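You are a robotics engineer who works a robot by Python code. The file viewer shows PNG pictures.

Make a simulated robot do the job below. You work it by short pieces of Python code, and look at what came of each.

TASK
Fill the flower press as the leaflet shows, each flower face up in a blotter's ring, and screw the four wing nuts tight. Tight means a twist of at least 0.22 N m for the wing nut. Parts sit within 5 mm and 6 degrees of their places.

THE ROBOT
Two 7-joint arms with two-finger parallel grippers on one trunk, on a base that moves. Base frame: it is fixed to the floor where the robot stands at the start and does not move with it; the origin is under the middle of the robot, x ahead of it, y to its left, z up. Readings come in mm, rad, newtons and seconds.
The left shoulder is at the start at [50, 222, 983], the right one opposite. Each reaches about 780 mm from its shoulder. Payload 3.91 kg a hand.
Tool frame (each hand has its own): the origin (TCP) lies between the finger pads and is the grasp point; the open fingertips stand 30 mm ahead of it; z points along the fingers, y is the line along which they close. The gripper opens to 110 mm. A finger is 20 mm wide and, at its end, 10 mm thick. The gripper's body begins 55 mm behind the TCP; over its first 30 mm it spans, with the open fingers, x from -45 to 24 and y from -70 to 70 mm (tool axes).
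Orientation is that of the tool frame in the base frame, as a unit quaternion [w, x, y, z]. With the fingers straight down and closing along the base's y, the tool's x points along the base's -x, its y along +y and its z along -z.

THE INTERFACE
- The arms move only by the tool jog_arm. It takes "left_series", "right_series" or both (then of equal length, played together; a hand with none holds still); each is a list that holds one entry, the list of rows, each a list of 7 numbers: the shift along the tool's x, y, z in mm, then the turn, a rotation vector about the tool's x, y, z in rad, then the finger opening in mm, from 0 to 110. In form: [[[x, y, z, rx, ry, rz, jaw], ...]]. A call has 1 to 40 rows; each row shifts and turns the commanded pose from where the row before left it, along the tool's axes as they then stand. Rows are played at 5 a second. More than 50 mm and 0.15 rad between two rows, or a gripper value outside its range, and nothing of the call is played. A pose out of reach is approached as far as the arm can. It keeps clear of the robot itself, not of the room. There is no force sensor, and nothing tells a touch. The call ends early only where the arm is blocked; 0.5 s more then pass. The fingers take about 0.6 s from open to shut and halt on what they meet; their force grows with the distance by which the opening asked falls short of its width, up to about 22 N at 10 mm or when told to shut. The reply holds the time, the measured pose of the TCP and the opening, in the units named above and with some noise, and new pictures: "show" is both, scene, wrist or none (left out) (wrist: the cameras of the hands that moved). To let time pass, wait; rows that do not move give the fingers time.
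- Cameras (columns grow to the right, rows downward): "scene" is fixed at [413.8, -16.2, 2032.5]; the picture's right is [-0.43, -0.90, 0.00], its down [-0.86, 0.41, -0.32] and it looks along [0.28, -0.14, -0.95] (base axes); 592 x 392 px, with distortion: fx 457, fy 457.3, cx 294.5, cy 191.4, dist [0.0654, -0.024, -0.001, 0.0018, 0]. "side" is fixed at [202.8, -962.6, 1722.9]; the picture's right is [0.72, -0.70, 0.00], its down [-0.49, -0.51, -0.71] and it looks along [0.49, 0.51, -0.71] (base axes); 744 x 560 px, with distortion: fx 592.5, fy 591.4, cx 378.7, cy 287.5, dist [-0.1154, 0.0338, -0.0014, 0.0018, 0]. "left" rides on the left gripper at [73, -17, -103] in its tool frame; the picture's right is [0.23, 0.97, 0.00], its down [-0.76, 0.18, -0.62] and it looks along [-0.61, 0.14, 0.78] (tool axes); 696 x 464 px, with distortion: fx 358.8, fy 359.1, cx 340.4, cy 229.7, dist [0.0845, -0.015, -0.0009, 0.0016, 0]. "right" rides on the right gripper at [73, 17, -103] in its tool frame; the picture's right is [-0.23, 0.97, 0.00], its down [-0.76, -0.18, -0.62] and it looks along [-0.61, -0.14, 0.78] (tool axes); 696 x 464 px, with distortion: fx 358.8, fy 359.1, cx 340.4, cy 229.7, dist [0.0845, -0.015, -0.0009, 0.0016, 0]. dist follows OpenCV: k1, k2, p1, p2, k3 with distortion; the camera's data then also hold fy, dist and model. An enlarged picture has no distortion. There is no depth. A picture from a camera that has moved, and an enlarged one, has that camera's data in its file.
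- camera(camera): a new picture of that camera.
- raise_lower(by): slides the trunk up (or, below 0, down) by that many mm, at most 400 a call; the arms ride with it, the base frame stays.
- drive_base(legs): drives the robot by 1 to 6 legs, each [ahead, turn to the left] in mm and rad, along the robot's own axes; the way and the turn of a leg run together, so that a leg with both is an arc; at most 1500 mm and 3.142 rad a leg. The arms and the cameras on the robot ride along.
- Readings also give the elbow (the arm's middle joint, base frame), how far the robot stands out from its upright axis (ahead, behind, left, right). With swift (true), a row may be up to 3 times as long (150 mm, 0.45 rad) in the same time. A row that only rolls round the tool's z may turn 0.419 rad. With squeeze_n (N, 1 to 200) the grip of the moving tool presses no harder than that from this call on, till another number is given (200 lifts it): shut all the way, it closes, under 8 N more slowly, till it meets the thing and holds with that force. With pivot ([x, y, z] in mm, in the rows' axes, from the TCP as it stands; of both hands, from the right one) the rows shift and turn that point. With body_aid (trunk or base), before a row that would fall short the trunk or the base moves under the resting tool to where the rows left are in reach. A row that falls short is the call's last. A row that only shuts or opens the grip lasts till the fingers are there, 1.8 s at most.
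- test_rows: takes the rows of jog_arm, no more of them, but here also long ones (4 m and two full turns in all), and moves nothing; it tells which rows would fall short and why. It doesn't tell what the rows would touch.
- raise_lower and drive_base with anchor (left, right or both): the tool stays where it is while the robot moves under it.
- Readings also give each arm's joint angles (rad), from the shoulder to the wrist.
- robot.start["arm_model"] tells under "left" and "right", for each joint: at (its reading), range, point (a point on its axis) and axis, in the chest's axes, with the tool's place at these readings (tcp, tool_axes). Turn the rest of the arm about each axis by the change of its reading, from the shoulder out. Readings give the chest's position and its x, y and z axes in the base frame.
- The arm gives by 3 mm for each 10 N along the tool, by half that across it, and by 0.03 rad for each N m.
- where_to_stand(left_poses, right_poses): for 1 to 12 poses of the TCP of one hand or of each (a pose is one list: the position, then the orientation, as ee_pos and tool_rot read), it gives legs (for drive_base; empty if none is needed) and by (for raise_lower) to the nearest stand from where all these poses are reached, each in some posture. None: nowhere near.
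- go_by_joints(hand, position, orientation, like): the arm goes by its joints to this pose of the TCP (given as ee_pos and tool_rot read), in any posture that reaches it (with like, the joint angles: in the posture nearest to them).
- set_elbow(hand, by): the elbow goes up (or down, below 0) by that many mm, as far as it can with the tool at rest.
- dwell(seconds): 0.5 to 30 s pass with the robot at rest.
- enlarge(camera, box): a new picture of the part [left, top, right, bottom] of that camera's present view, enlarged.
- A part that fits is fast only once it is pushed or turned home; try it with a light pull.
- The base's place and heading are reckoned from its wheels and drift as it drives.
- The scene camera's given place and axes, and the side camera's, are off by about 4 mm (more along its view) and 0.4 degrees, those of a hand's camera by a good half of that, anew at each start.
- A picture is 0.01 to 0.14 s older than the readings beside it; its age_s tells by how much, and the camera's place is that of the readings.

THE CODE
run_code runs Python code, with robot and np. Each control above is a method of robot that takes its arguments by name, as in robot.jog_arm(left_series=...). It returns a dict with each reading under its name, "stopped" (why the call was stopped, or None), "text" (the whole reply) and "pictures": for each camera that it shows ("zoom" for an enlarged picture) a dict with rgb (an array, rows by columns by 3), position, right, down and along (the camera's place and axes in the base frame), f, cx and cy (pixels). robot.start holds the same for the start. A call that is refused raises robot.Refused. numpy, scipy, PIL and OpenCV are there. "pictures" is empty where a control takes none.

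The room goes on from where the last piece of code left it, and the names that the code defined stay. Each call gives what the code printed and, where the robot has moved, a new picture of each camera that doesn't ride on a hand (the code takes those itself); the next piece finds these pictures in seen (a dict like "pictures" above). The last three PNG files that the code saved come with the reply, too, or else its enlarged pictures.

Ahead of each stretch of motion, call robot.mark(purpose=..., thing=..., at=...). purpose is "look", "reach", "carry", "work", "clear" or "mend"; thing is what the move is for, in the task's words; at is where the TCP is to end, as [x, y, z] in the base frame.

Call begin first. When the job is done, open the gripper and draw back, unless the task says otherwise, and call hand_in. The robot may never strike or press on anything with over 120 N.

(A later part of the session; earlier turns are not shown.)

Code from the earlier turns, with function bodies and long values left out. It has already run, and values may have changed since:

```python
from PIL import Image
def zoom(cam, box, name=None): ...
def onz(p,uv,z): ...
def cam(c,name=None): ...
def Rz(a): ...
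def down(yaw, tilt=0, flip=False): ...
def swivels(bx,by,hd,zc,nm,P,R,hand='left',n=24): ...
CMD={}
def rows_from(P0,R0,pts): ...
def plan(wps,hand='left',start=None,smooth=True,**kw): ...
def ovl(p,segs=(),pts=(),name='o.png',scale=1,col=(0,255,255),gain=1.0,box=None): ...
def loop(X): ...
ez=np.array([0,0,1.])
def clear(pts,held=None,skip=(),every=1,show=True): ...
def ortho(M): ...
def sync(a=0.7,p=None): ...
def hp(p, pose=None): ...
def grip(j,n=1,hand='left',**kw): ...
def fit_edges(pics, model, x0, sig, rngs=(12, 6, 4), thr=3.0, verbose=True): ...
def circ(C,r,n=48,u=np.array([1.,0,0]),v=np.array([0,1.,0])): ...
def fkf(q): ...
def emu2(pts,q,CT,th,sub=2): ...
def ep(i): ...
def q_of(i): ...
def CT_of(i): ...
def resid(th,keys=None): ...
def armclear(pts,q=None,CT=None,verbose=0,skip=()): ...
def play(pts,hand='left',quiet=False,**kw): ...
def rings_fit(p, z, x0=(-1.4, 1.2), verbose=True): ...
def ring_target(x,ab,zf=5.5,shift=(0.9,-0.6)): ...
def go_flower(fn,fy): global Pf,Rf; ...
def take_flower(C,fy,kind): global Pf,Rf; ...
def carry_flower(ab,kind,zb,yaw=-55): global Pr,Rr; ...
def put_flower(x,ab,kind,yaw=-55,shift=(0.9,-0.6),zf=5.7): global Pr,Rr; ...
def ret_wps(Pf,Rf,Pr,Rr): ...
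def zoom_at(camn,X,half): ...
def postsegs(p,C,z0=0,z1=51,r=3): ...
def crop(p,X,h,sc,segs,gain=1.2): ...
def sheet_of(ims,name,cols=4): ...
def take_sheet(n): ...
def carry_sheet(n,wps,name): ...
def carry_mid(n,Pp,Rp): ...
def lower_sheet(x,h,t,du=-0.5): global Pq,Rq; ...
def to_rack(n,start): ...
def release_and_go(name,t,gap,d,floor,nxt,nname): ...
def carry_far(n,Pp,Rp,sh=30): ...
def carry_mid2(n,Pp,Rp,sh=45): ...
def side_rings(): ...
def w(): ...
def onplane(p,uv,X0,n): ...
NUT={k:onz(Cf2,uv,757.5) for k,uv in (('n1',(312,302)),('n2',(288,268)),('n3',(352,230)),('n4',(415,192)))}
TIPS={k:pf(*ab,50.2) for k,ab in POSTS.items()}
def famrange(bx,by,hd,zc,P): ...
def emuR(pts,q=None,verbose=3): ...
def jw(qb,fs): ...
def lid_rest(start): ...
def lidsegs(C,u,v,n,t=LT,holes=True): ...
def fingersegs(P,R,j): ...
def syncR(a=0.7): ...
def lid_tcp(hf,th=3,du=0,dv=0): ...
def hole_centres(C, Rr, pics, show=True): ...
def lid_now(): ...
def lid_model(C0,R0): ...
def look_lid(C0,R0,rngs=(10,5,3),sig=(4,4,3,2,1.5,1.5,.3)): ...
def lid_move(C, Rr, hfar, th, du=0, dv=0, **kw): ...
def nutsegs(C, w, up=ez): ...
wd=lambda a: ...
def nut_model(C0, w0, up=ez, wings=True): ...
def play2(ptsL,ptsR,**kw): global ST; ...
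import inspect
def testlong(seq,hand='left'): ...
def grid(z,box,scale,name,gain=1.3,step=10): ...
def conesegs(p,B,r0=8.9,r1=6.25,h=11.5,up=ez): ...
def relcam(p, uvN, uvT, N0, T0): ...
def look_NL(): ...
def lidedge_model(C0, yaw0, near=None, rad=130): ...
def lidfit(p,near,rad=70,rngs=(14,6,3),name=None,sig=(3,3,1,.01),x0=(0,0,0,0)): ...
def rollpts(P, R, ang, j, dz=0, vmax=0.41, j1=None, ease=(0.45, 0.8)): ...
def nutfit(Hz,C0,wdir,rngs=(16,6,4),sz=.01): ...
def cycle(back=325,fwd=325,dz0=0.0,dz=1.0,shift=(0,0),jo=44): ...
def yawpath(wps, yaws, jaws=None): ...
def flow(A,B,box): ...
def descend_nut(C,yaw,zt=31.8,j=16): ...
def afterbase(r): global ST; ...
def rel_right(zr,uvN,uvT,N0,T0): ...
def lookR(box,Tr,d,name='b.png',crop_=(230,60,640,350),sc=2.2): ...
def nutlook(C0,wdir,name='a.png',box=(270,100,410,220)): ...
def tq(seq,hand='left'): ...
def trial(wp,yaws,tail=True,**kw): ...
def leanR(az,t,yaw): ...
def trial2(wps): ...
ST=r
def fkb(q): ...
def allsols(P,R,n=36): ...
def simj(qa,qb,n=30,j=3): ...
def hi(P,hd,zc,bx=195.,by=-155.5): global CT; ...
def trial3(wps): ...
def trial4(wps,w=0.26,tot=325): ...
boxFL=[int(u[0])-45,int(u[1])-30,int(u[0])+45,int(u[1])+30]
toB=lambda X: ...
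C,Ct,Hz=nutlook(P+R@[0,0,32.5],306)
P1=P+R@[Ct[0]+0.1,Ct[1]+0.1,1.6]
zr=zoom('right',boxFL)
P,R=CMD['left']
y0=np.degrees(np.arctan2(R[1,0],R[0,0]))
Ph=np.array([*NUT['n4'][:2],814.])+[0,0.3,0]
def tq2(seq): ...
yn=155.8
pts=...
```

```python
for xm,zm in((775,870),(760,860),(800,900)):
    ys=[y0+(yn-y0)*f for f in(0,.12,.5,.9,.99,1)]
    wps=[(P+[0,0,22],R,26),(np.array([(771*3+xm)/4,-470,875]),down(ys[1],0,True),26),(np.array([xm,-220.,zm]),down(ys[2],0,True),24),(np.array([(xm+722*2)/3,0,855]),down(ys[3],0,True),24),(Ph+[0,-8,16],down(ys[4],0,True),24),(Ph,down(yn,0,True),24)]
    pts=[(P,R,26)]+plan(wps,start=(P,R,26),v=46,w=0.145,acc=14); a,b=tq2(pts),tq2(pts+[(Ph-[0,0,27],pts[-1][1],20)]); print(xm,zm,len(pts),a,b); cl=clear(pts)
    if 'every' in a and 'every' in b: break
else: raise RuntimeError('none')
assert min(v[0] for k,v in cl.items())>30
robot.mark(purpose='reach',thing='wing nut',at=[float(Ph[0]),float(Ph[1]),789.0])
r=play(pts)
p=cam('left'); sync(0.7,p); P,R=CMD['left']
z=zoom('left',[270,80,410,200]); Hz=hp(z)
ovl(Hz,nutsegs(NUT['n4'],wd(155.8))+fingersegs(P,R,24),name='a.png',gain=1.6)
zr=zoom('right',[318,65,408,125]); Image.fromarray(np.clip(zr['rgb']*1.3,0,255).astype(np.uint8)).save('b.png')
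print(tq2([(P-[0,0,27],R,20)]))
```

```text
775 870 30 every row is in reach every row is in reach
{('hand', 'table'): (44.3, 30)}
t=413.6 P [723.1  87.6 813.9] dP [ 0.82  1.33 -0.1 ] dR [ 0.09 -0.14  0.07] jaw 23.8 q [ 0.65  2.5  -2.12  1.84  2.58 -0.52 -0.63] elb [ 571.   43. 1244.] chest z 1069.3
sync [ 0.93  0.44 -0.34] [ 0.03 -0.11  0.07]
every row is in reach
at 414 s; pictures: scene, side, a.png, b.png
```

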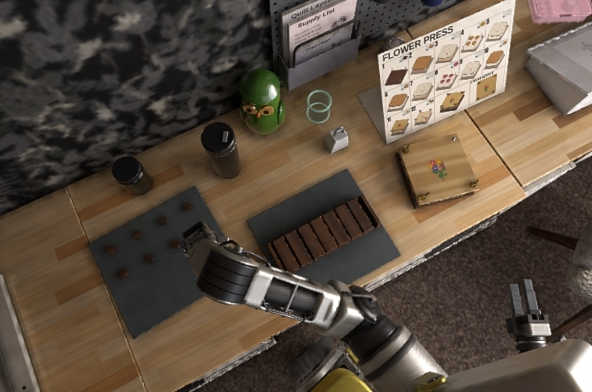

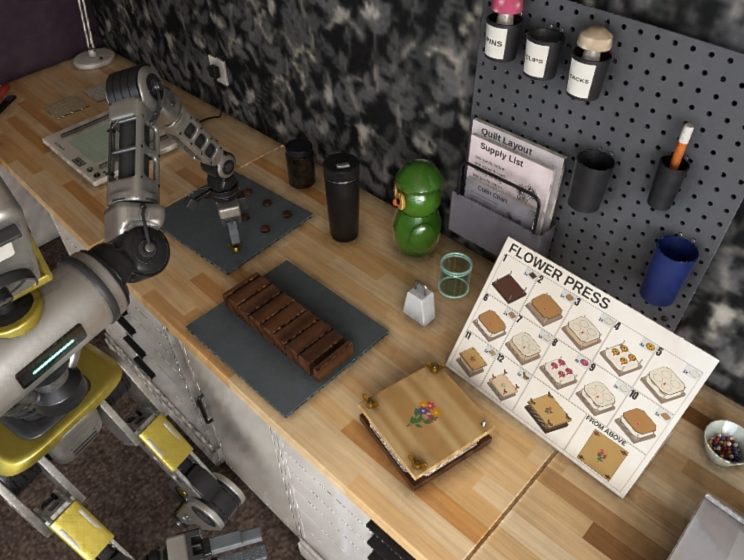

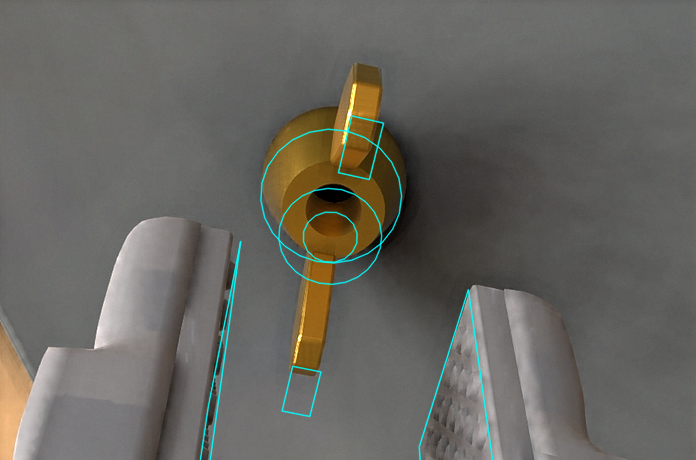

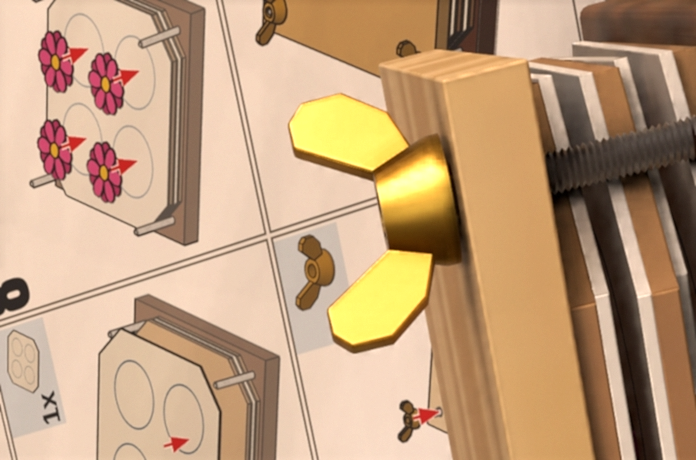

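```python
C0_=onz(Hz,(333,210),757.3); x=fit_edges([Hz],nut_model(C0_,wd(155.8)),[0,0,0,0],(5,5,3,1),rngs=(5,4,3)); C=C0_+x[:3]; print(C,R.T@(C-P))
ovl(Hz,nutsegs(C,wd(155.8)),name='b.png',gain=1.6,box=(230,30,460,400),scale=2)
assert abs(C[2]-757.3)<2.5
Rn=down(155.8,0,True); Pg=C-Rn@[0.2,-0.1,32.2]
r=play(plan([(Pg+[0,0,8],Rn,18),(Pg,Rn,16)],v=12,acc=6)); P,R=CMD['left']
Hz=hp(zoom('left',[270,110,410,230])); ovl(Hz,nutsegs(C,wd(155.8)),name='a.png',gain=1.6)
```

```text
fit [ 0.42 -0.09 -0.91 -0.  ] n [52] med 0.45
[719.45  86.94 756.39] [ 3.38 -1.13 57.37]
t=415.0 P [719.   87.  788.5] dP [-0.67  0.05 -0.09] dR [ 0.09 -0.14  0.19] jaw 15.9 q [ 0.67  2.43 -2.17  1.83  2.6  -0.45 -0.64] elb [ 587.   47. 1233.] chest z 1069.6
at 415 s; pictures: scene, side, b.png, a.png
```

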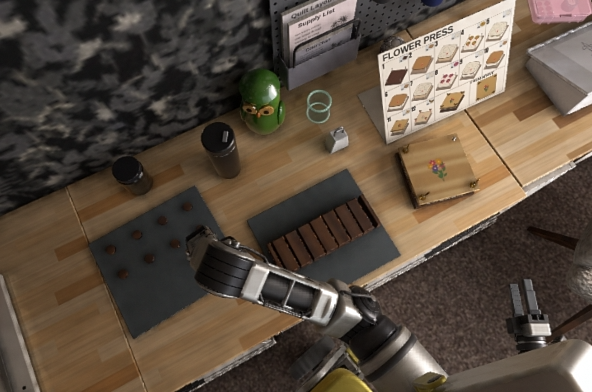

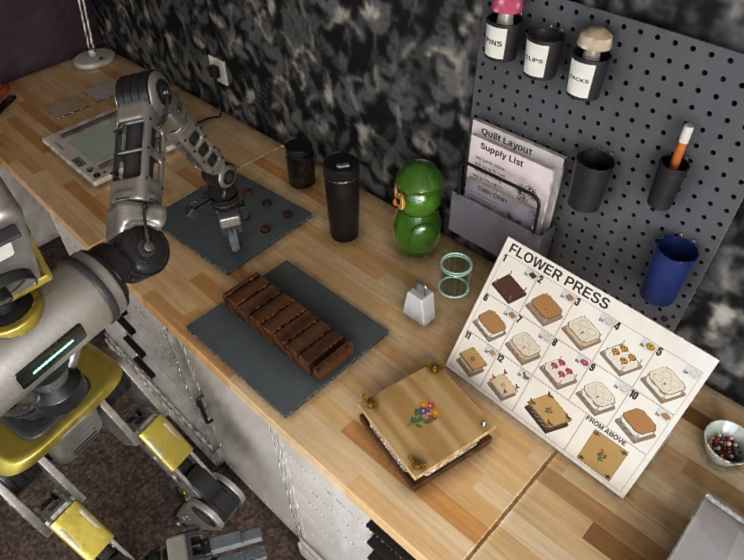

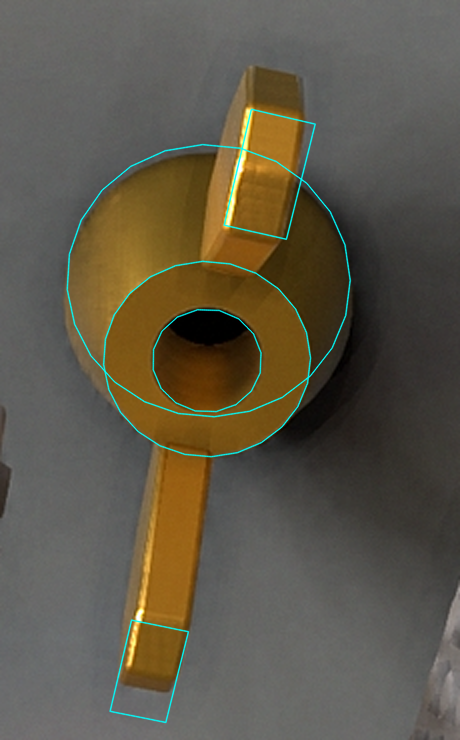

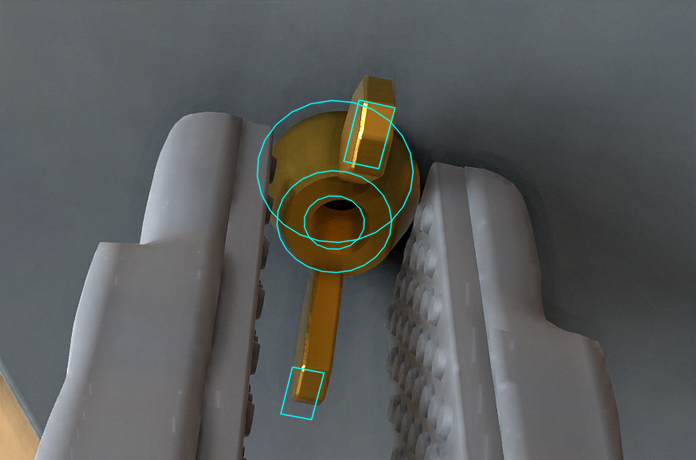

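```python
C0_=onz(Hz,(338,226),C[2]); x=fit_edges([Hz],nut_model(C0_,wd(155.8)),[0,0,0,0],(5,5,3,1),rngs=(5,4,3)); C=C0_+x[:3]; Ct=R.T@(C-P); print(C,Ct)
if 31.4<Ct[2]<33.0:
    r=grip(0)
    z=zoom('left',[270,110,410,230]); grid(z,(230,30,480,300),3,'b.png',gain=1.6)
```

```text
fit [ 0.57  0.17 -0.72 -0.  ] n [46] med 0.56
[720.53  87.47 755.67] [-0.57  0.83 32.92]
t=415.6 P [719.   86.9 788.3] dP [-0.67 -0.05 -0.29] dR [-0.02 -0.11 -0.04] jaw 2.8 q [ 0.68  2.43 -2.18  1.83  2.6  -0.45 -0.65] elb [ 587.   47. 1233.] chest z 1069.6
at 416 s; pictures: scene, side, b.png
```

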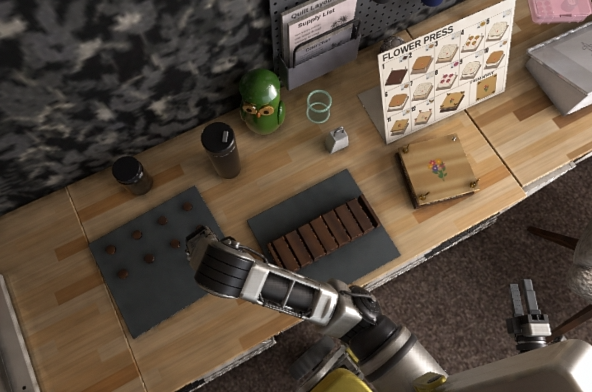

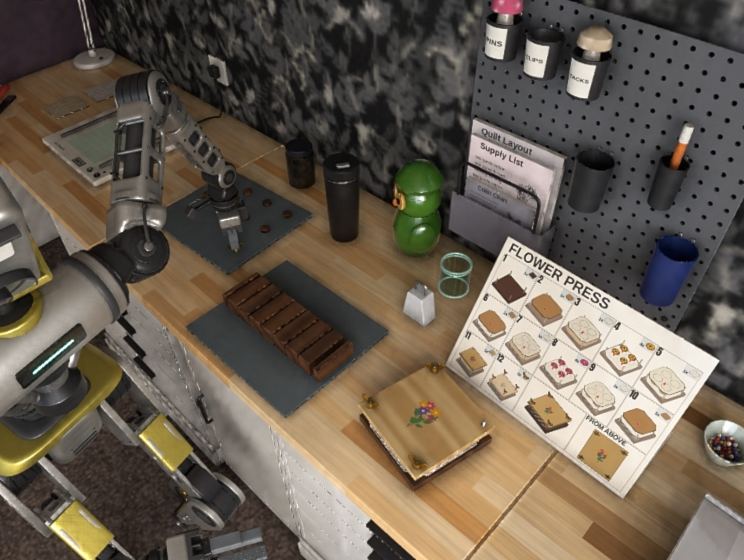

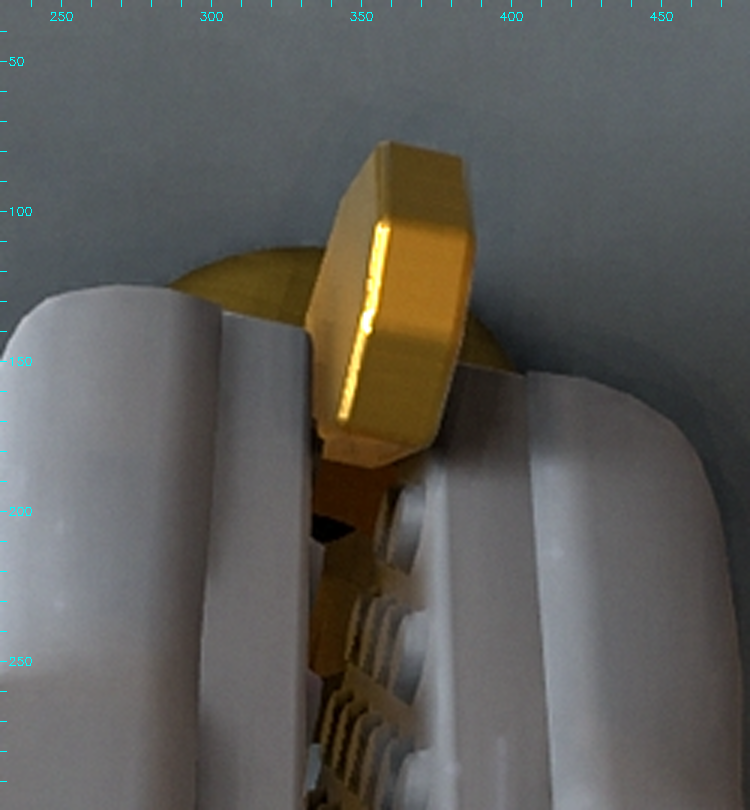

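```python
NIH=np.array([-0.7,-0.2,32.6]); P,R=CMD['left']
pts=plan([(P+[0,0,22],R),(P+[10,-22,58],R)],v=28,acc=14); print(tq2(pts))
Pe=pts[-1][0]; Bc=np.array([195,-155.5,0])
sw=[(Bc+Rz(-a)@(Pe-Bc),Rz(-a)@R,3) for a in range(0,31,3)]; b=clear(sw,show=False); print({k[1]:v[0] for k,v in b.items()}, sw[-1][0])
for hd in(-100,-103,-105): print(hd,[k+' '+hi([*TIPS[k][:2],836],hd,1070) for k in('FL','FR','NR','NL')])
PRr,RRr=CMD['right']
import io,contextlib
rr=swivels(195,-155.5,-105,1070,'r',PRr,RRr,hand='right',n=24); print(rr[0]); 
for o in rr[1]: print(o[0],o[1],o[2].round())
print(ST['right_joint angles'],ST['right_elbow'])
```

```text
every row is in reach
{'leaflet': 289.4, 'thermos': 87.2, 'owl': 157.9, 'jar': 228.7, 'bell': 124.4, 'glass': 206.5, 'table': 76.9} [ 768.27 -231.92  846.59]
-100 ['FL hi(-30, 120) lo(0, 130)', 'FR hi(0, 40) lo(60, 130)', 'NR hi(10, 70) lo(70, 130)', 'NL hi(10, 120) lo(0, 120)']
-103 ['FL hi(-40, 130) lo(0, 130)', 'FR hi(-10, 50) lo(60, 130)', 'NR hi(10, 70) lo(80, 130)', 'NL hi(10, 120) lo(0, 120)']
-105 ['FL hi(-50, 130) lo(0, 130)', 'FR hi(-20, 60) lo(70, 130)', 'NR hi(10, 80) lo(80, 130)', 'NL hi(0, 120) lo(0, 120)']
447.67218838318877
-180 [ 0.23 -0.18 -0.64  1.54 -1.91  0.79  0.43] [   9. -243.  791.]
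-165 [ 0.35 -0.05 -0.82  1.54 -1.78  0.61  0.51] [ -35. -265.  797.]
-150 [ 0.5   0.06 -1.01  1.54 -1.65  0.43  0.56] [ -73. -292.  813.]
-135 [ 0.66  0.14 -1.22  1.54 -1.45  0.24  0.54] [-104. -321.  839.]
-120 [ 0.84  0.18 -1.44  1.54 -0.68  0.07 -0.04] [-124. -351.  873.]
-105 [ 1.02  0.19 -1.67  1.54  1.27  0.16 -1.81] [-132. -380.  913.]
-90 [ 1.2   0.15 -1.89  1.54  1.57  0.34 -1.93] [-129. -405.  956.]
-75 [ 1.36  0.08 -2.1   1.54  1.72  0.52 -1.89] [-113. -424.  998.]
-60 [ 1.51 -0.03 -2.29  1.54  1.85  0.71 -1.82] [ -87. -438. 1038.]
-45 [ 1.63 -0.16 -2.47  1.54  1.98  0.88 -1.74] [ -51. -444. 1072.]
165 [ 0.13 -0.33 -0.48  1.54 -2.03  0.96  0.33] [  55. -227.  797.]
[0.363, 0.674, -0.946, 1.988, -0.183, -0.147, -0.705] [-147.8, -401.2, 846.1]
at 416 s; pictures: scene, side
```

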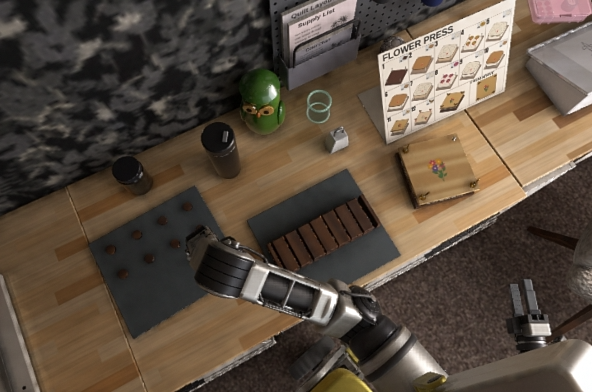

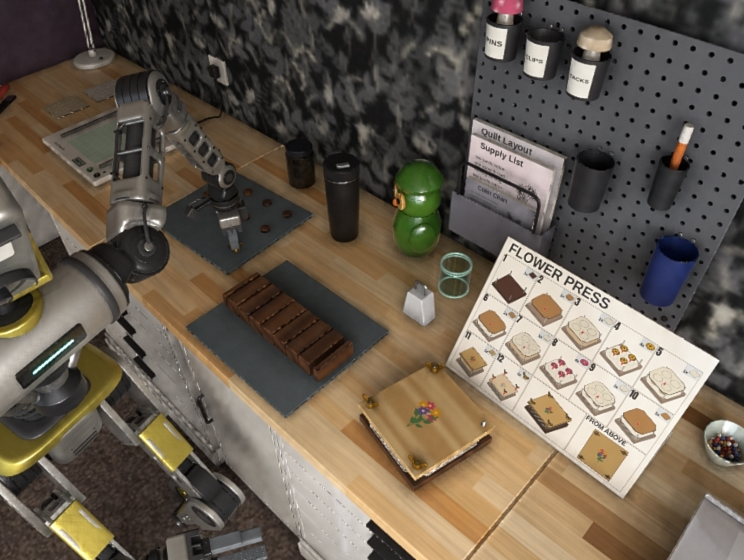

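```python
robot.mark(purpose='carry',thing='wing nut',at=[float(TIPS['FR'][0]),float(TIPS['FR'][1]),846.0])
r=play(pts)
r=robot.drive_base(legs=[[0,-np.radians(29)]],anchor='right'); afterbase(r); print(r['right_joint angles'],r['right_elbow'])
p=cam('left'); sync(0.8,p); P,R=CMD['left']; y0=np.degrees(np.arctan2(R[1,0],R[0,0])); print(y0)
CT=CT0=(np.array(ST['chest position']),ortho(np.array(ST['chest axes']).T))
for o in allsols([*TIPS['FR'][:2],842],down(250,0,True),36):
    if abs(o[0])<=70: print(' ',o[0],o[1],o[2].round())
pr=cam('right','a.png')
```

```text
t=416.8 P [729.5  64.9 845.1] dP [-0.17 -0.05 -1.49] dR [-0.02 -0.11 -0.04] jaw 2.8 q [ 0.55  2.55 -2.    1.9   2.6  -0.57 -0.59] elb [ 562.   26. 1266.] chest z 1069.6
None 422.1 [194.9, -151.8, -1.819] [195.3, -155.4, 1068.8] [769.1, -222.6, 846.3] [292.4, -582.4, 840.2] [0.536, 2.55, -1.997, 1.894, 2.623, -0.572, -0.607] 2.8
[0.857, 0.206, -1.47, 1.564, -0.052, 0.038, -0.646] [-124.9, -359.9, 878.1]
sync [ 1.06  0.15 -0.31] [ 0.  -0.1  0. ]
126.41032337353907
  -70.0 [ 1.66  0.53  1.87  0.86  1.28  1.36 -1.46] [ 501. -538. 1086.]
  -70.0 [ 1.66  0.53  1.87  0.86 -1.86 -1.36  1.69] [ 501. -538. 1086.]
  -60.0 [ 1.74  0.56  1.99  0.86  1.12  1.29 -1.43] [ 508. -533. 1102.]
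  -60.0 [ 1.74  0.56  1.99  0.86 -2.03 -1.29  1.71] [ 508. -533. 1102.]
  -50.0 [ 1.82  0.59  2.11  0.86  0.95  1.23 -1.39] [ 516. -528. 1117.]
  -50.0 [ 1.82  0.59  2.11  0.86 -2.2  -1.23  1.75] [ 516. -528. 1117.]
  -40.0 [ 1.89  0.63  2.22  0.86  0.77  1.17 -1.34] [ 527. -520. 1130.]
  -40.0 [ 1.89  0.63  2.22  0.86 -2.37 -1.17  1.81] [ 527. -520. 1130.]
  -30.0 [ 1.96  0.68  2.34  0.86  0.58  1.13 -1.27] [ 539. -511. 1140.]
  -30.0 [ 1.96  0.68  2.34  0.86 -2.56 -1.13  1.87] [ 539. -511. 1140.]
  -20.0 [ 2.02  0.73  2.46  0.86  0.39  1.09 -1.2 ] [ 552. -501. 1148.]
  -20.0 [-1.12  2.41 -0.68  0.86  0.39  1.09 -1.2 ] [ 552. -501. 1148.]
  -20.0 [ 2.02  0.73  2.46  0.86 -2.75 -1.09  1.94] [ 552. -501. 1148.]
  -20.0 [-1.12  2.41 -0.68  0.86 -2.75 -1.09  1.94] [ 552. -501. 1148.]
  -10.0 [-1.06  2.35 -0.56  0.86  0.2   1.07 -1.12] [ 566. -490. 1153.]
  0.0 [-1.01  2.29 -0.44  0.86  0.    1.06 -1.04] [ 580. -479. 1154.]
  10.0 [-0.97  2.22 -0.31  0.86 -0.2   1.07 -0.95] [ 594. -467. 1153.]
  20.0 [-0.94  2.15 -0.18  0.86 -0.39  1.09 -0.87] [ 607. -456. 1148.]
  20.0 [-0.94  2.15 -0.18  0.86  2.75 -1.09  2.27] [ 607. -456. 1148.]
  30.0 [-0.93  2.08 -0.03  0.86 -0.58  1.13 -0.8 ] [ 620. -445. 1140.]
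  30.0 [-0.93  2.08 -0.03  0.86  2.56 -1.13  2.34] [ 620. -445. 1140.]
  40.0 [-0.93  2.01  0.13  0.86 -0.77  1.17 -0.73] [ 631. -435. 1130.]
  40.0 [-0.93  2.01  0.13  0.86  2.37 -1.17  2.41] [ 631. -435. 1130.]
  50.0 [-0.98  1.94  0.33  0.86 -0.95  1.23 -0.68] [ 640. -426. 1117.]
  50.0 [-0.98  1.94  0.33  0.86  2.2  -1.23  2.46] [ 640. -426. 1117.]
  60.0 [ 2.07  1.26 -2.56  0.86 -1.12  1.29 -0.64] [ 648. -419. 1102.]
  60.0 [-1.07  1.88  0.58  0.86 -1.12  1.29 -0.64] [ 648. -419. 1102.]
  60.0 [ 2.07  1.26 -2.56  0.86  2.03 -1.29  2.5 ] [ 648. -419. 1102.]
  60.0 [-1.07  1.88  0.58  0.86  2.03 -1.29  2.5 ] [ 648. -419. 1102.]
  70.0 [ 1.89  1.32 -2.23  0.86 -1.28  1.36 -0.61] [ 653. -413. 1086.]
  70.0 [ 1.89  1.32 -2.23  0.86  1.86 -1.36  2.53] [ 653. -413. 1086.]
at 422 s; pictures: scene, side, a.png
```

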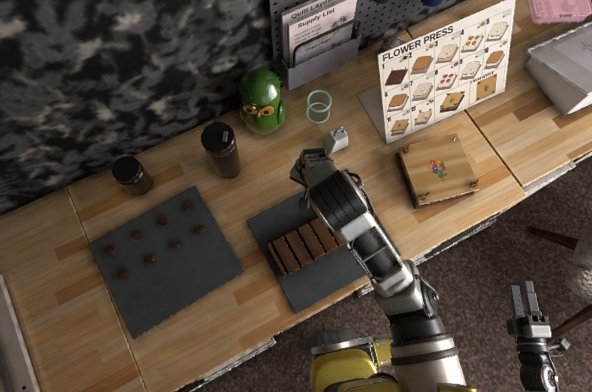

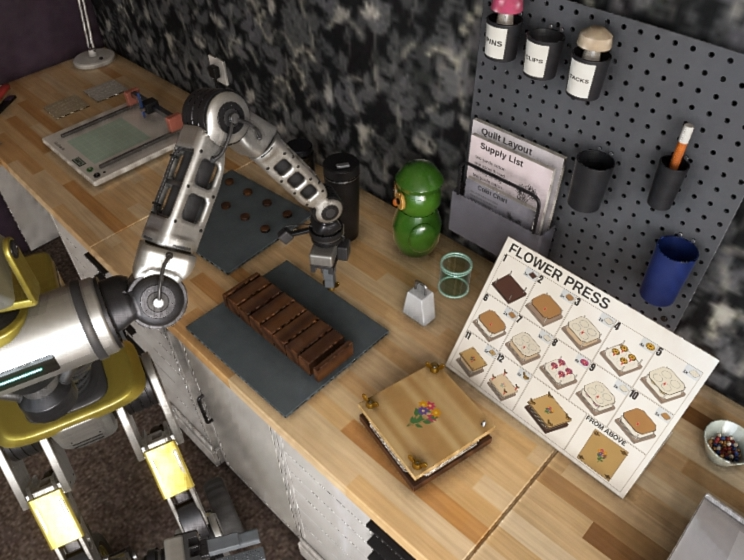

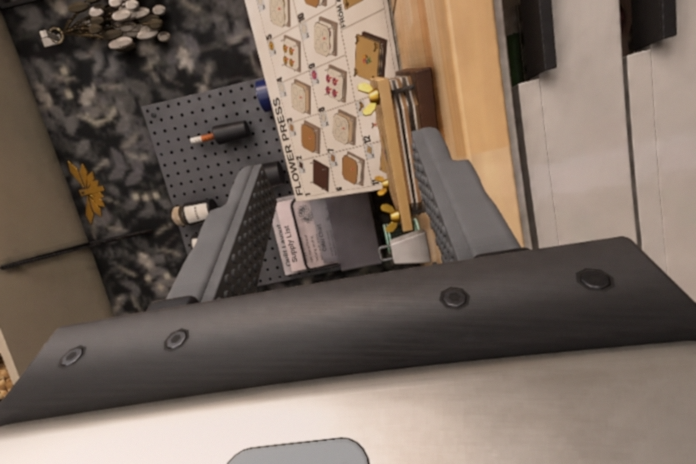

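```python
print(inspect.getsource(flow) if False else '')
zr=zoom('right',[330,60,470,250]); 
HUB={'NR':np.array([600.0,-654.3,803]),'NL':np.array([624.8,-507.5,803]),'FL':np.array([770.5,-535.2,803])}
ovl(zr,sum([conesegs(zr,v-ez*5.5) for v in HUB.values()],[]),name='a.png',scale=2,gain=1.3,box=(180,0,480,460))
S=zoom_at('side',P+ez*10,50); ovl(S,fingersegs(P,R,3)+nutsegs(P+R@NIH,R[:,0]),name='b.png',gain=1.3)
H=hp(cam('left')); Image.fromarray(H['rgb']).save('c.png')
```

```text
at 422 s; pictures: a.png, b.png, c.png
```

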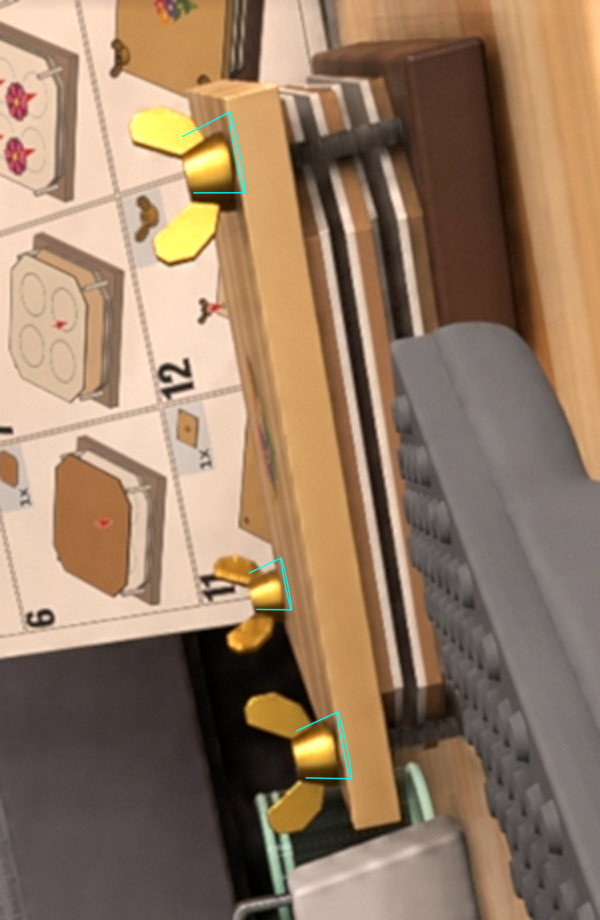

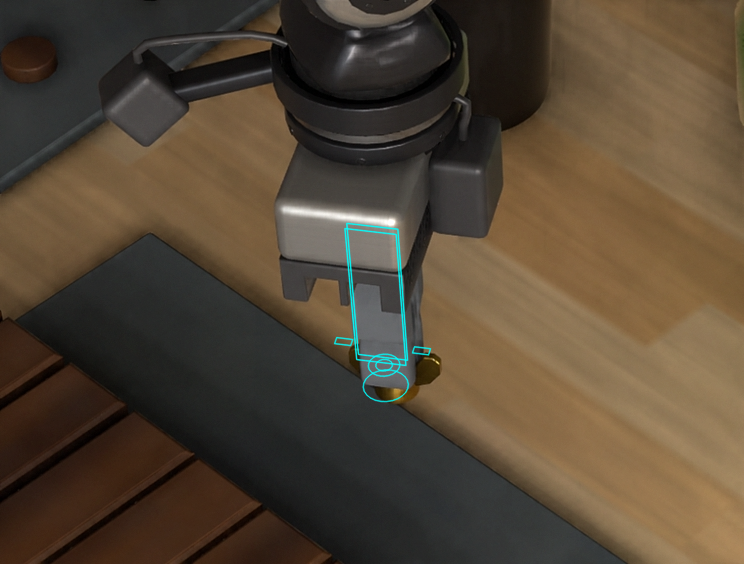

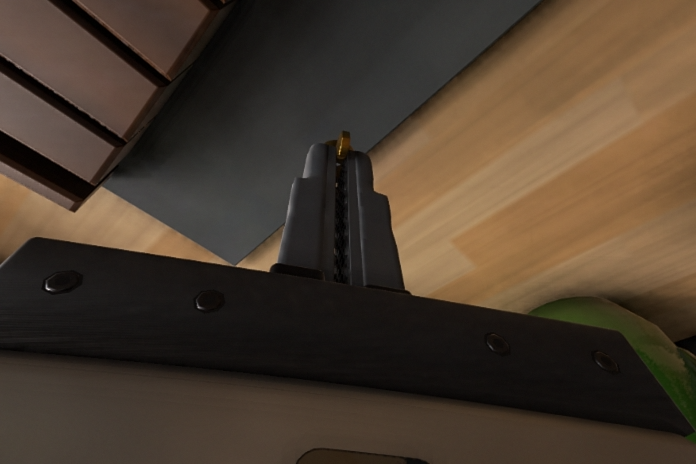

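```python
yw=268; Ph=np.array([748.5,-675.,880.])-down(yw,0,True)@[NIH[0],NIH[1],0]
wps=yawpath([[765,-350,868],[752,-540,888],Ph+[0,25,2],Ph],[165,225,yw-6,yw])
pts=plan(wps,v=46,w=0.145,acc=13); cl=clear(pts); P2=Ph-[0,0,44]
print(len(pts),tq2(pts),'|',tq2(pts+[(P2,pts[-1][1],0),(P2,down(yw+8,0,True),0)]+[(P2,down(yw-a,0,True),0) for a in np.linspace(0,320,5)[1:]]))
o=armclear(pts,verbose=4)
```

```text
{}
20 every row is in reach | every row is in reach
1 [ 770. -230.  848.] [ 0.52  2.55 -1.97  1.9   2.62 -0.58 -0.55] [ 605. -181. 1270.] 0.0
5 [ 766. -322.  864.] [ 0.36  2.48 -1.67  1.9   2.62 -0.63  0.19] [ 610. -227. 1277.] 0.0
9 [ 760. -427.  879.] [ 0.21  2.39 -1.32  1.78  2.57 -0.75  1.04] [ 619. -274. 1269.] 0.0
13 [ 752. -530.  888.] [ 0.01  2.25 -0.95  1.55  2.52 -0.91  1.81] [ 631. -326. 1243.] 0.0
17 [ 749. -625.  884.] [-0.38  2.1  -0.47  1.19  2.46 -1.08  2.47] [ 636. -388. 1195.] 0.0
20 [ 748. -676.  880.] [-0.76  2.08 -0.09  0.9   2.48 -1.2   2.68] [ 624. -431. 1159.] 0.0
arm clearance (1000000000.0,) max err 0.0 end elbow [ 624. -431. 1159.] q [-0.76  2.08 -0.09  0.9   2.48 -1.2   2.68]
at 422 s; pictures: scene, side
```

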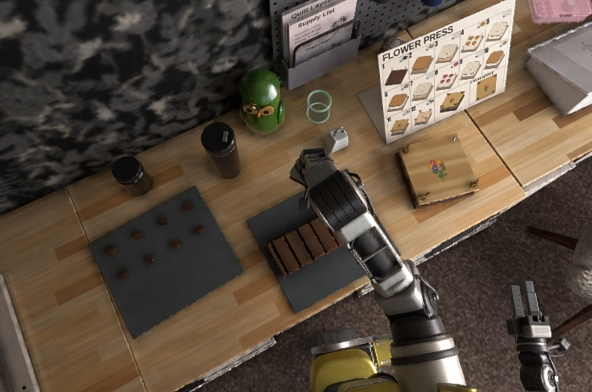

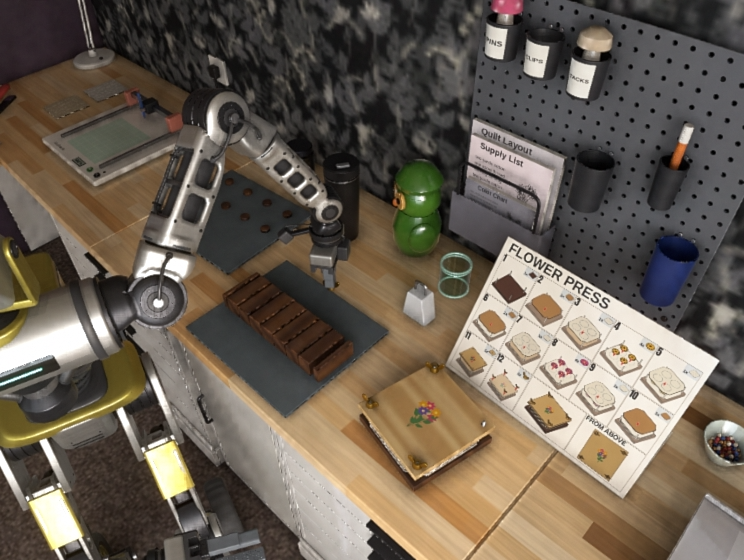

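```python
r=play(pts)
p=cam('left'); sync(0.7,p); P,R=CMD['left']; H=hp(p)
z=zoom('left',[280,70,400,170]); Hz=hp(z); Hh2=Hz; grid(Hz,(130,30,470,400),2.4,'a.png',gain=1.0)
boxFR=[322,68,412,128]; zr=zoom('right',boxFR); grid(zr,(130,70,560,350),2.2,'b.png',gain=1.3)
S=zoom_at('side',TIPS['FR']+ez*14,22); grid(S,(200,130,560,460),2,'c.png',gain=1.1)
P2=P-[0,0,44]; print(tq2([(P2,R,0),(P2,down(yw+8,0,True),0)]+[(P2,down(yw-a,0,True),0) for a in np.linspace(0,320,5)[1:]]))
```

```text
t=426.6 P [ 748.1 -675.4  880.5] dP [-0.18  0.29  0.5 ] dR [-0.17 -0.32  0.06] jaw 2.8 q [-0.75  2.11 -0.15  0.91  2.54 -1.18  2.67] elb [ 620. -433. 1166.] chest z 1069.0
sync [-0.36  0.09  0.84] [-0.19 -0.3  -0.01]
every row is in reach
at 427 s; pictures: scene, side, a.png, b.png, c.png
```

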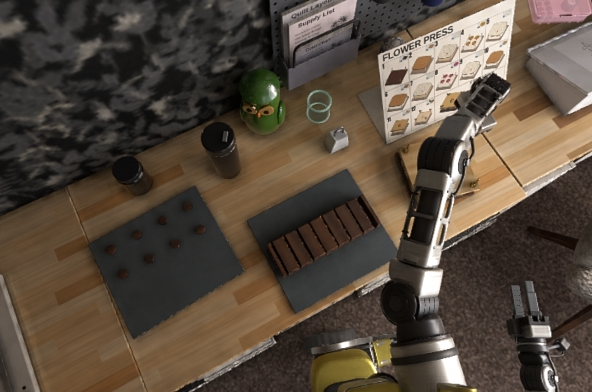

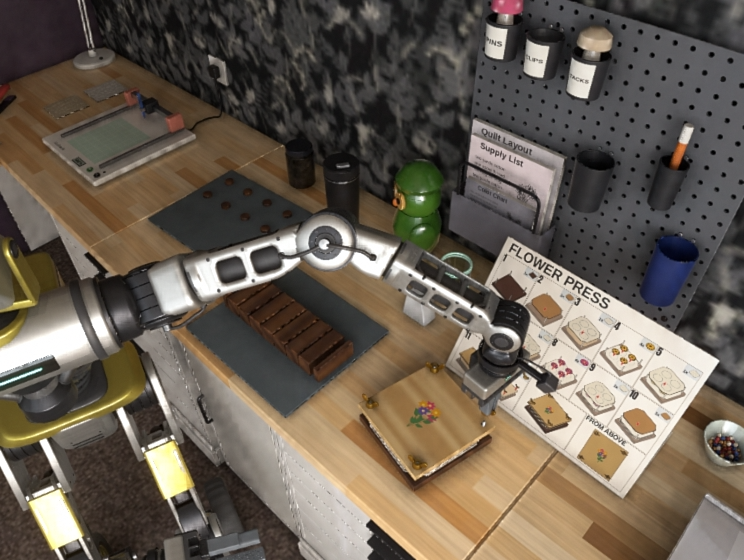

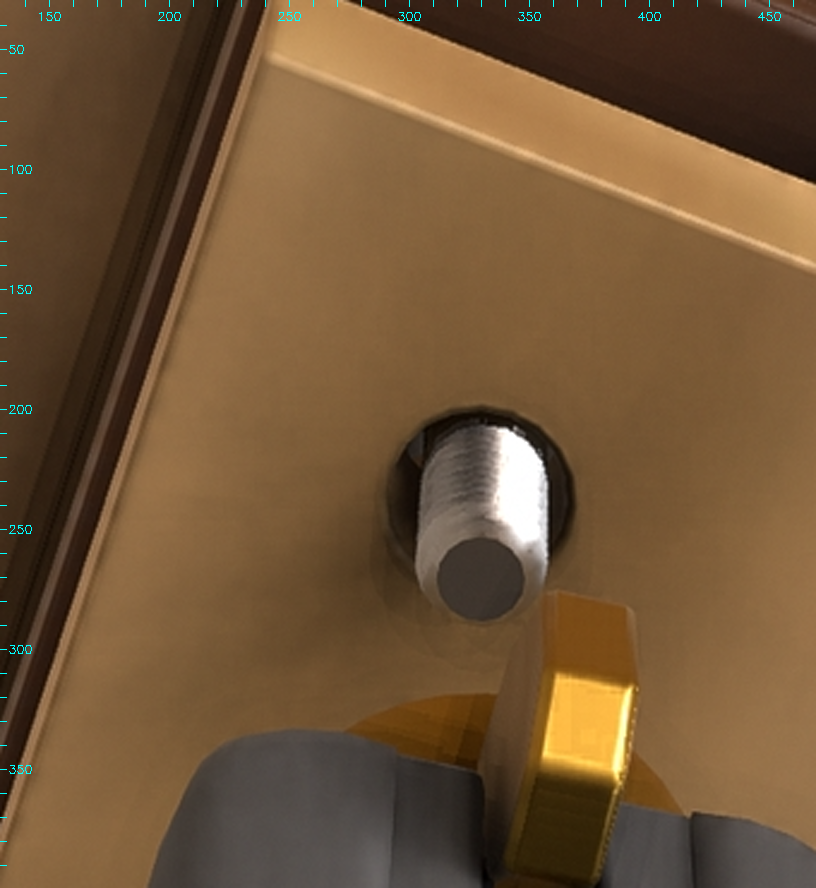

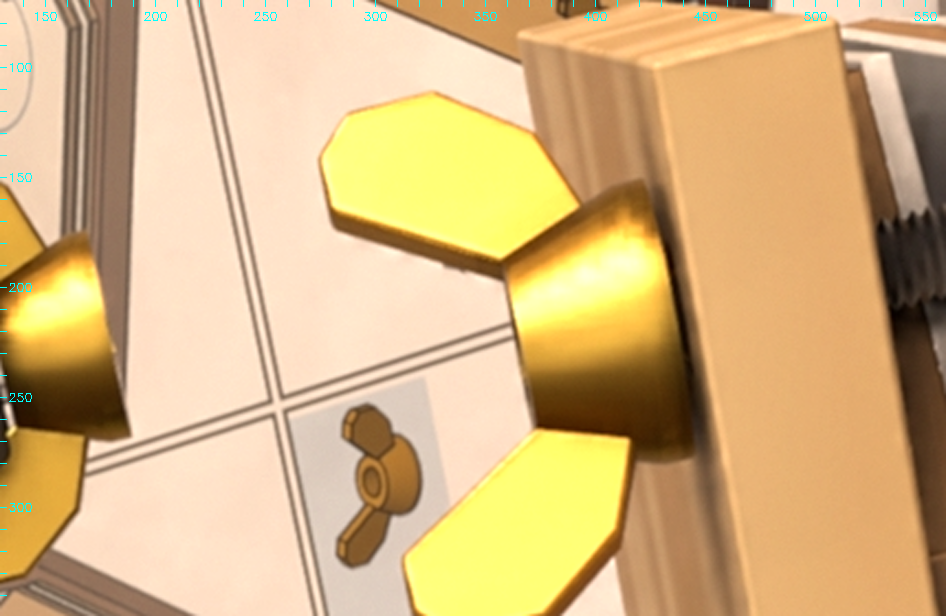

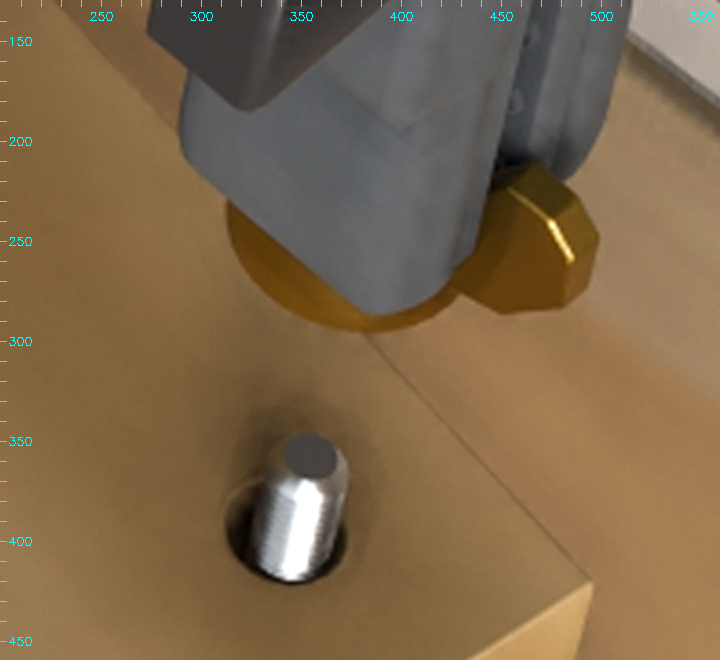

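```python
Nn=P+R@(NIH+[0,0,11.5]); uT=(330.1,270.5); uC=(241.4,53.5)
T=onz(Hz,uT,807.5); Nr,Tr,e=rel_right(zr,(180,221.1),(329,178.5),Nn,T)
gap=(Nr-Tr)[2]; zt=Nn[2]-gap+0.3
T=onz(Hz,uT,zt); d=Nn-T; print(T,'nut-post',d,d@e)
c0=onz(Hz,uC,zt-10.8); t0=T.copy(); print(c0)
# side camera: place post by its tip, draw predicted nut
Ts=onz(S,(355.3,357.8),808.0); ovl(S,loop(circ(Ts+d+ez*.3,8.8,40))+loop(circ(Ts,2,20))+postsegs(S,Ts-ez*11,0,10),name='c.png',scale=2.5,box=(280,160,520,440),gain=1.3)
```

```text
right: lateral dir [ 0.12  0.99 -0.  ] nut-post lateral 1.0120709326373407 gap 30.01416822356032
[ 748.65 -675.17  806.77] nut-post [-0.25  0.13 29.71] 0.0996973899016895
[ 761.71 -692.7   795.97]
at 427 s; pictures: c.png
```

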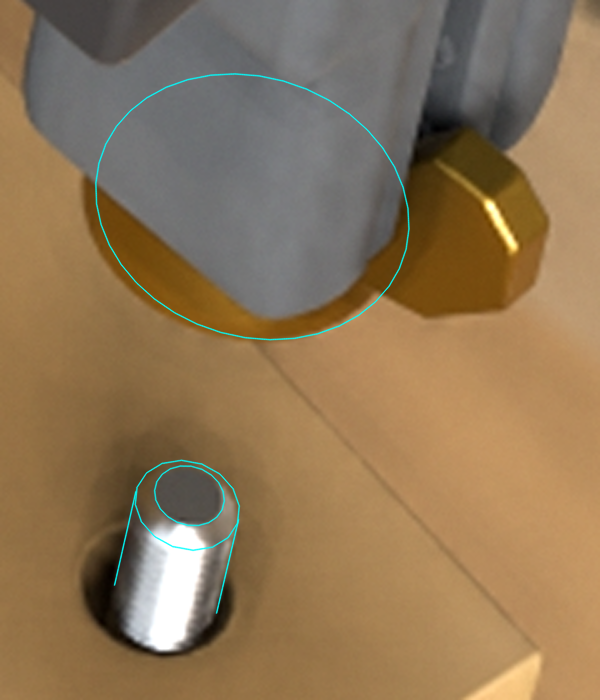

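```python
P1=P+[0.4,-0.75,-(gap-1.8)]; Rh=down(268,0,True)
r=play(plan([(P1+[0,0,9],Rh),(P1,Rh)],v=10,acc=5)); P,R=CMD['left']
z=zoom('left',[280,90,400,190]); Hz=hp(z); grid(Hz,(130,0,470,340),2.4,'a.png',gain=1.0)
zr=zoom('right',boxFR); grid(zr,(230,100,430,260),4,'b.png',gain=1.1)
S=zoom_at('side',TIPS['FR']+ez*14,22); ovl(S,loop(circ(Ts+ez*1.8,8.9,40))+postsegs(S,Ts-ez*11,0,10)[:2],name='c.png',scale=2.5,box=(260,220,500,440),gain=1.3)
```

```text
t=427.9 P [ 747.6 -676.5  850.9] dP [-0.82 -0.12 -1.47] dR [0.16 0.16 0.06] jaw 2.8 q [-0.87  2.06 -0.05  0.88  2.52 -1.15  2.67] elb [ 622. -438. 1146.] chest z 1069.2
at 428 s; pictures: scene, side, a.png, b.png, c.png
```

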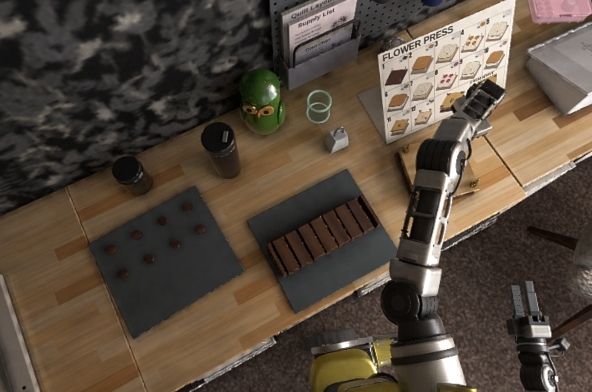

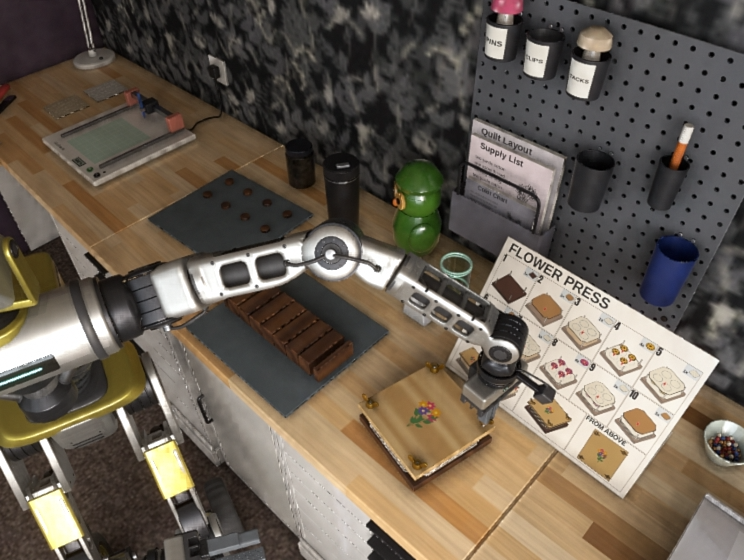

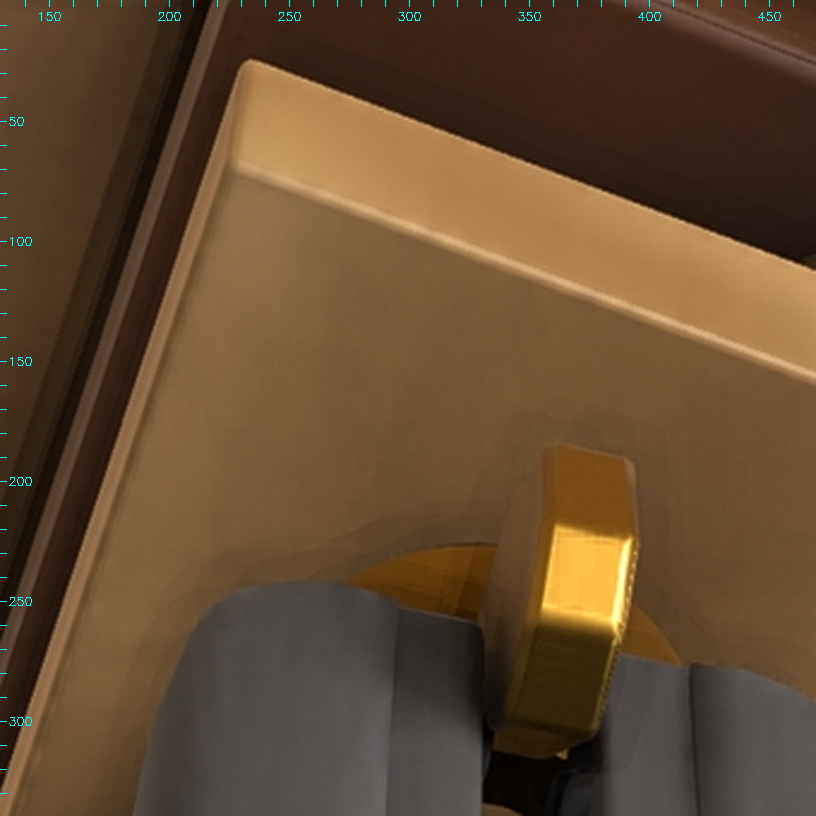

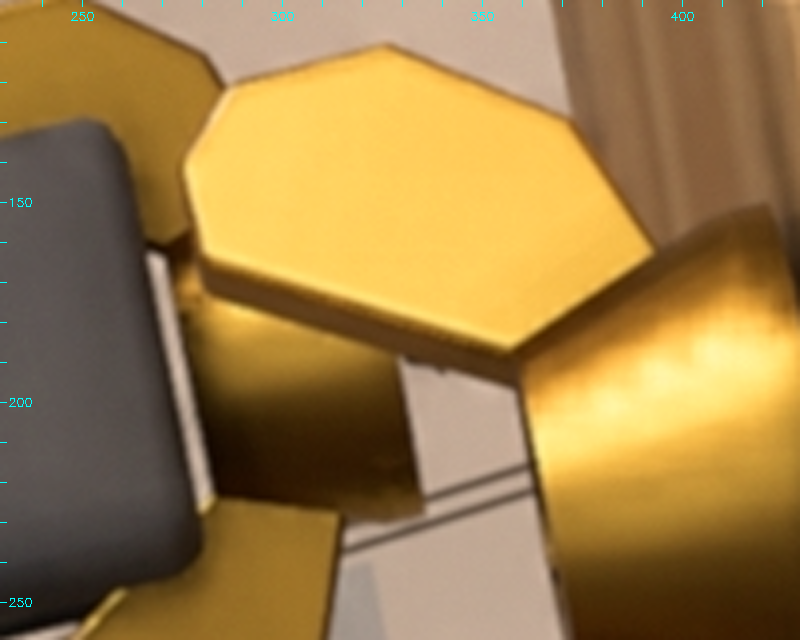

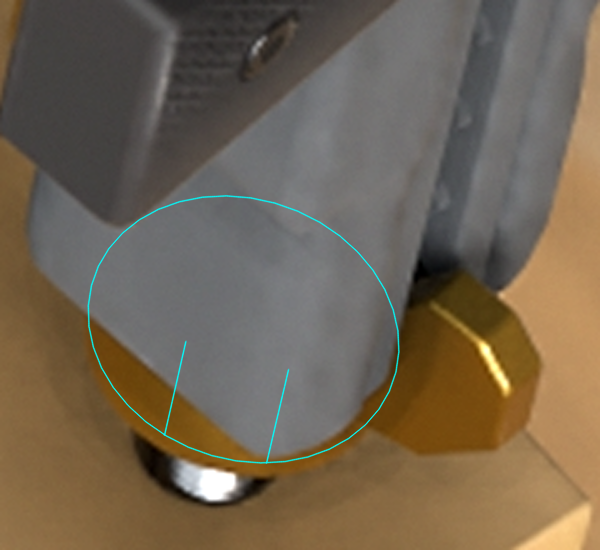

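```python
Nn=P+R@(NIH+[0,0,11.5]); zl=Nn[2]-0.3-10.8
c1=onz(Hz,(226.4,68),zl); d=Nn-(t0+c1-c0); print(d)
if np.linalg.norm(d[:2]+[-0.15,0.4])<0.7:
    r=play([(P-[0,0,1.2],R,0),(P-[0,0,2.4],R,0)]); P,R=CMD['left']
    zr=zoom('right',boxFR); grid(zr,(230,100,430,260),4,'b.png',gain=1.1)
```

```text
[ 0.01 -0.7   0.3 ]
t=428.7 P [ 748.8 -677.8  848.5] dP [ 0.38 -1.42 -1.47] dR [0.17 0.32 0.06] jaw 2.8 q [-0.89  2.07 -0.04  0.87  2.52 -1.15  2.66] elb [ 625. -440. 1140.] chest z 1069.2
at 429 s; pictures: scene, side, b.png
```

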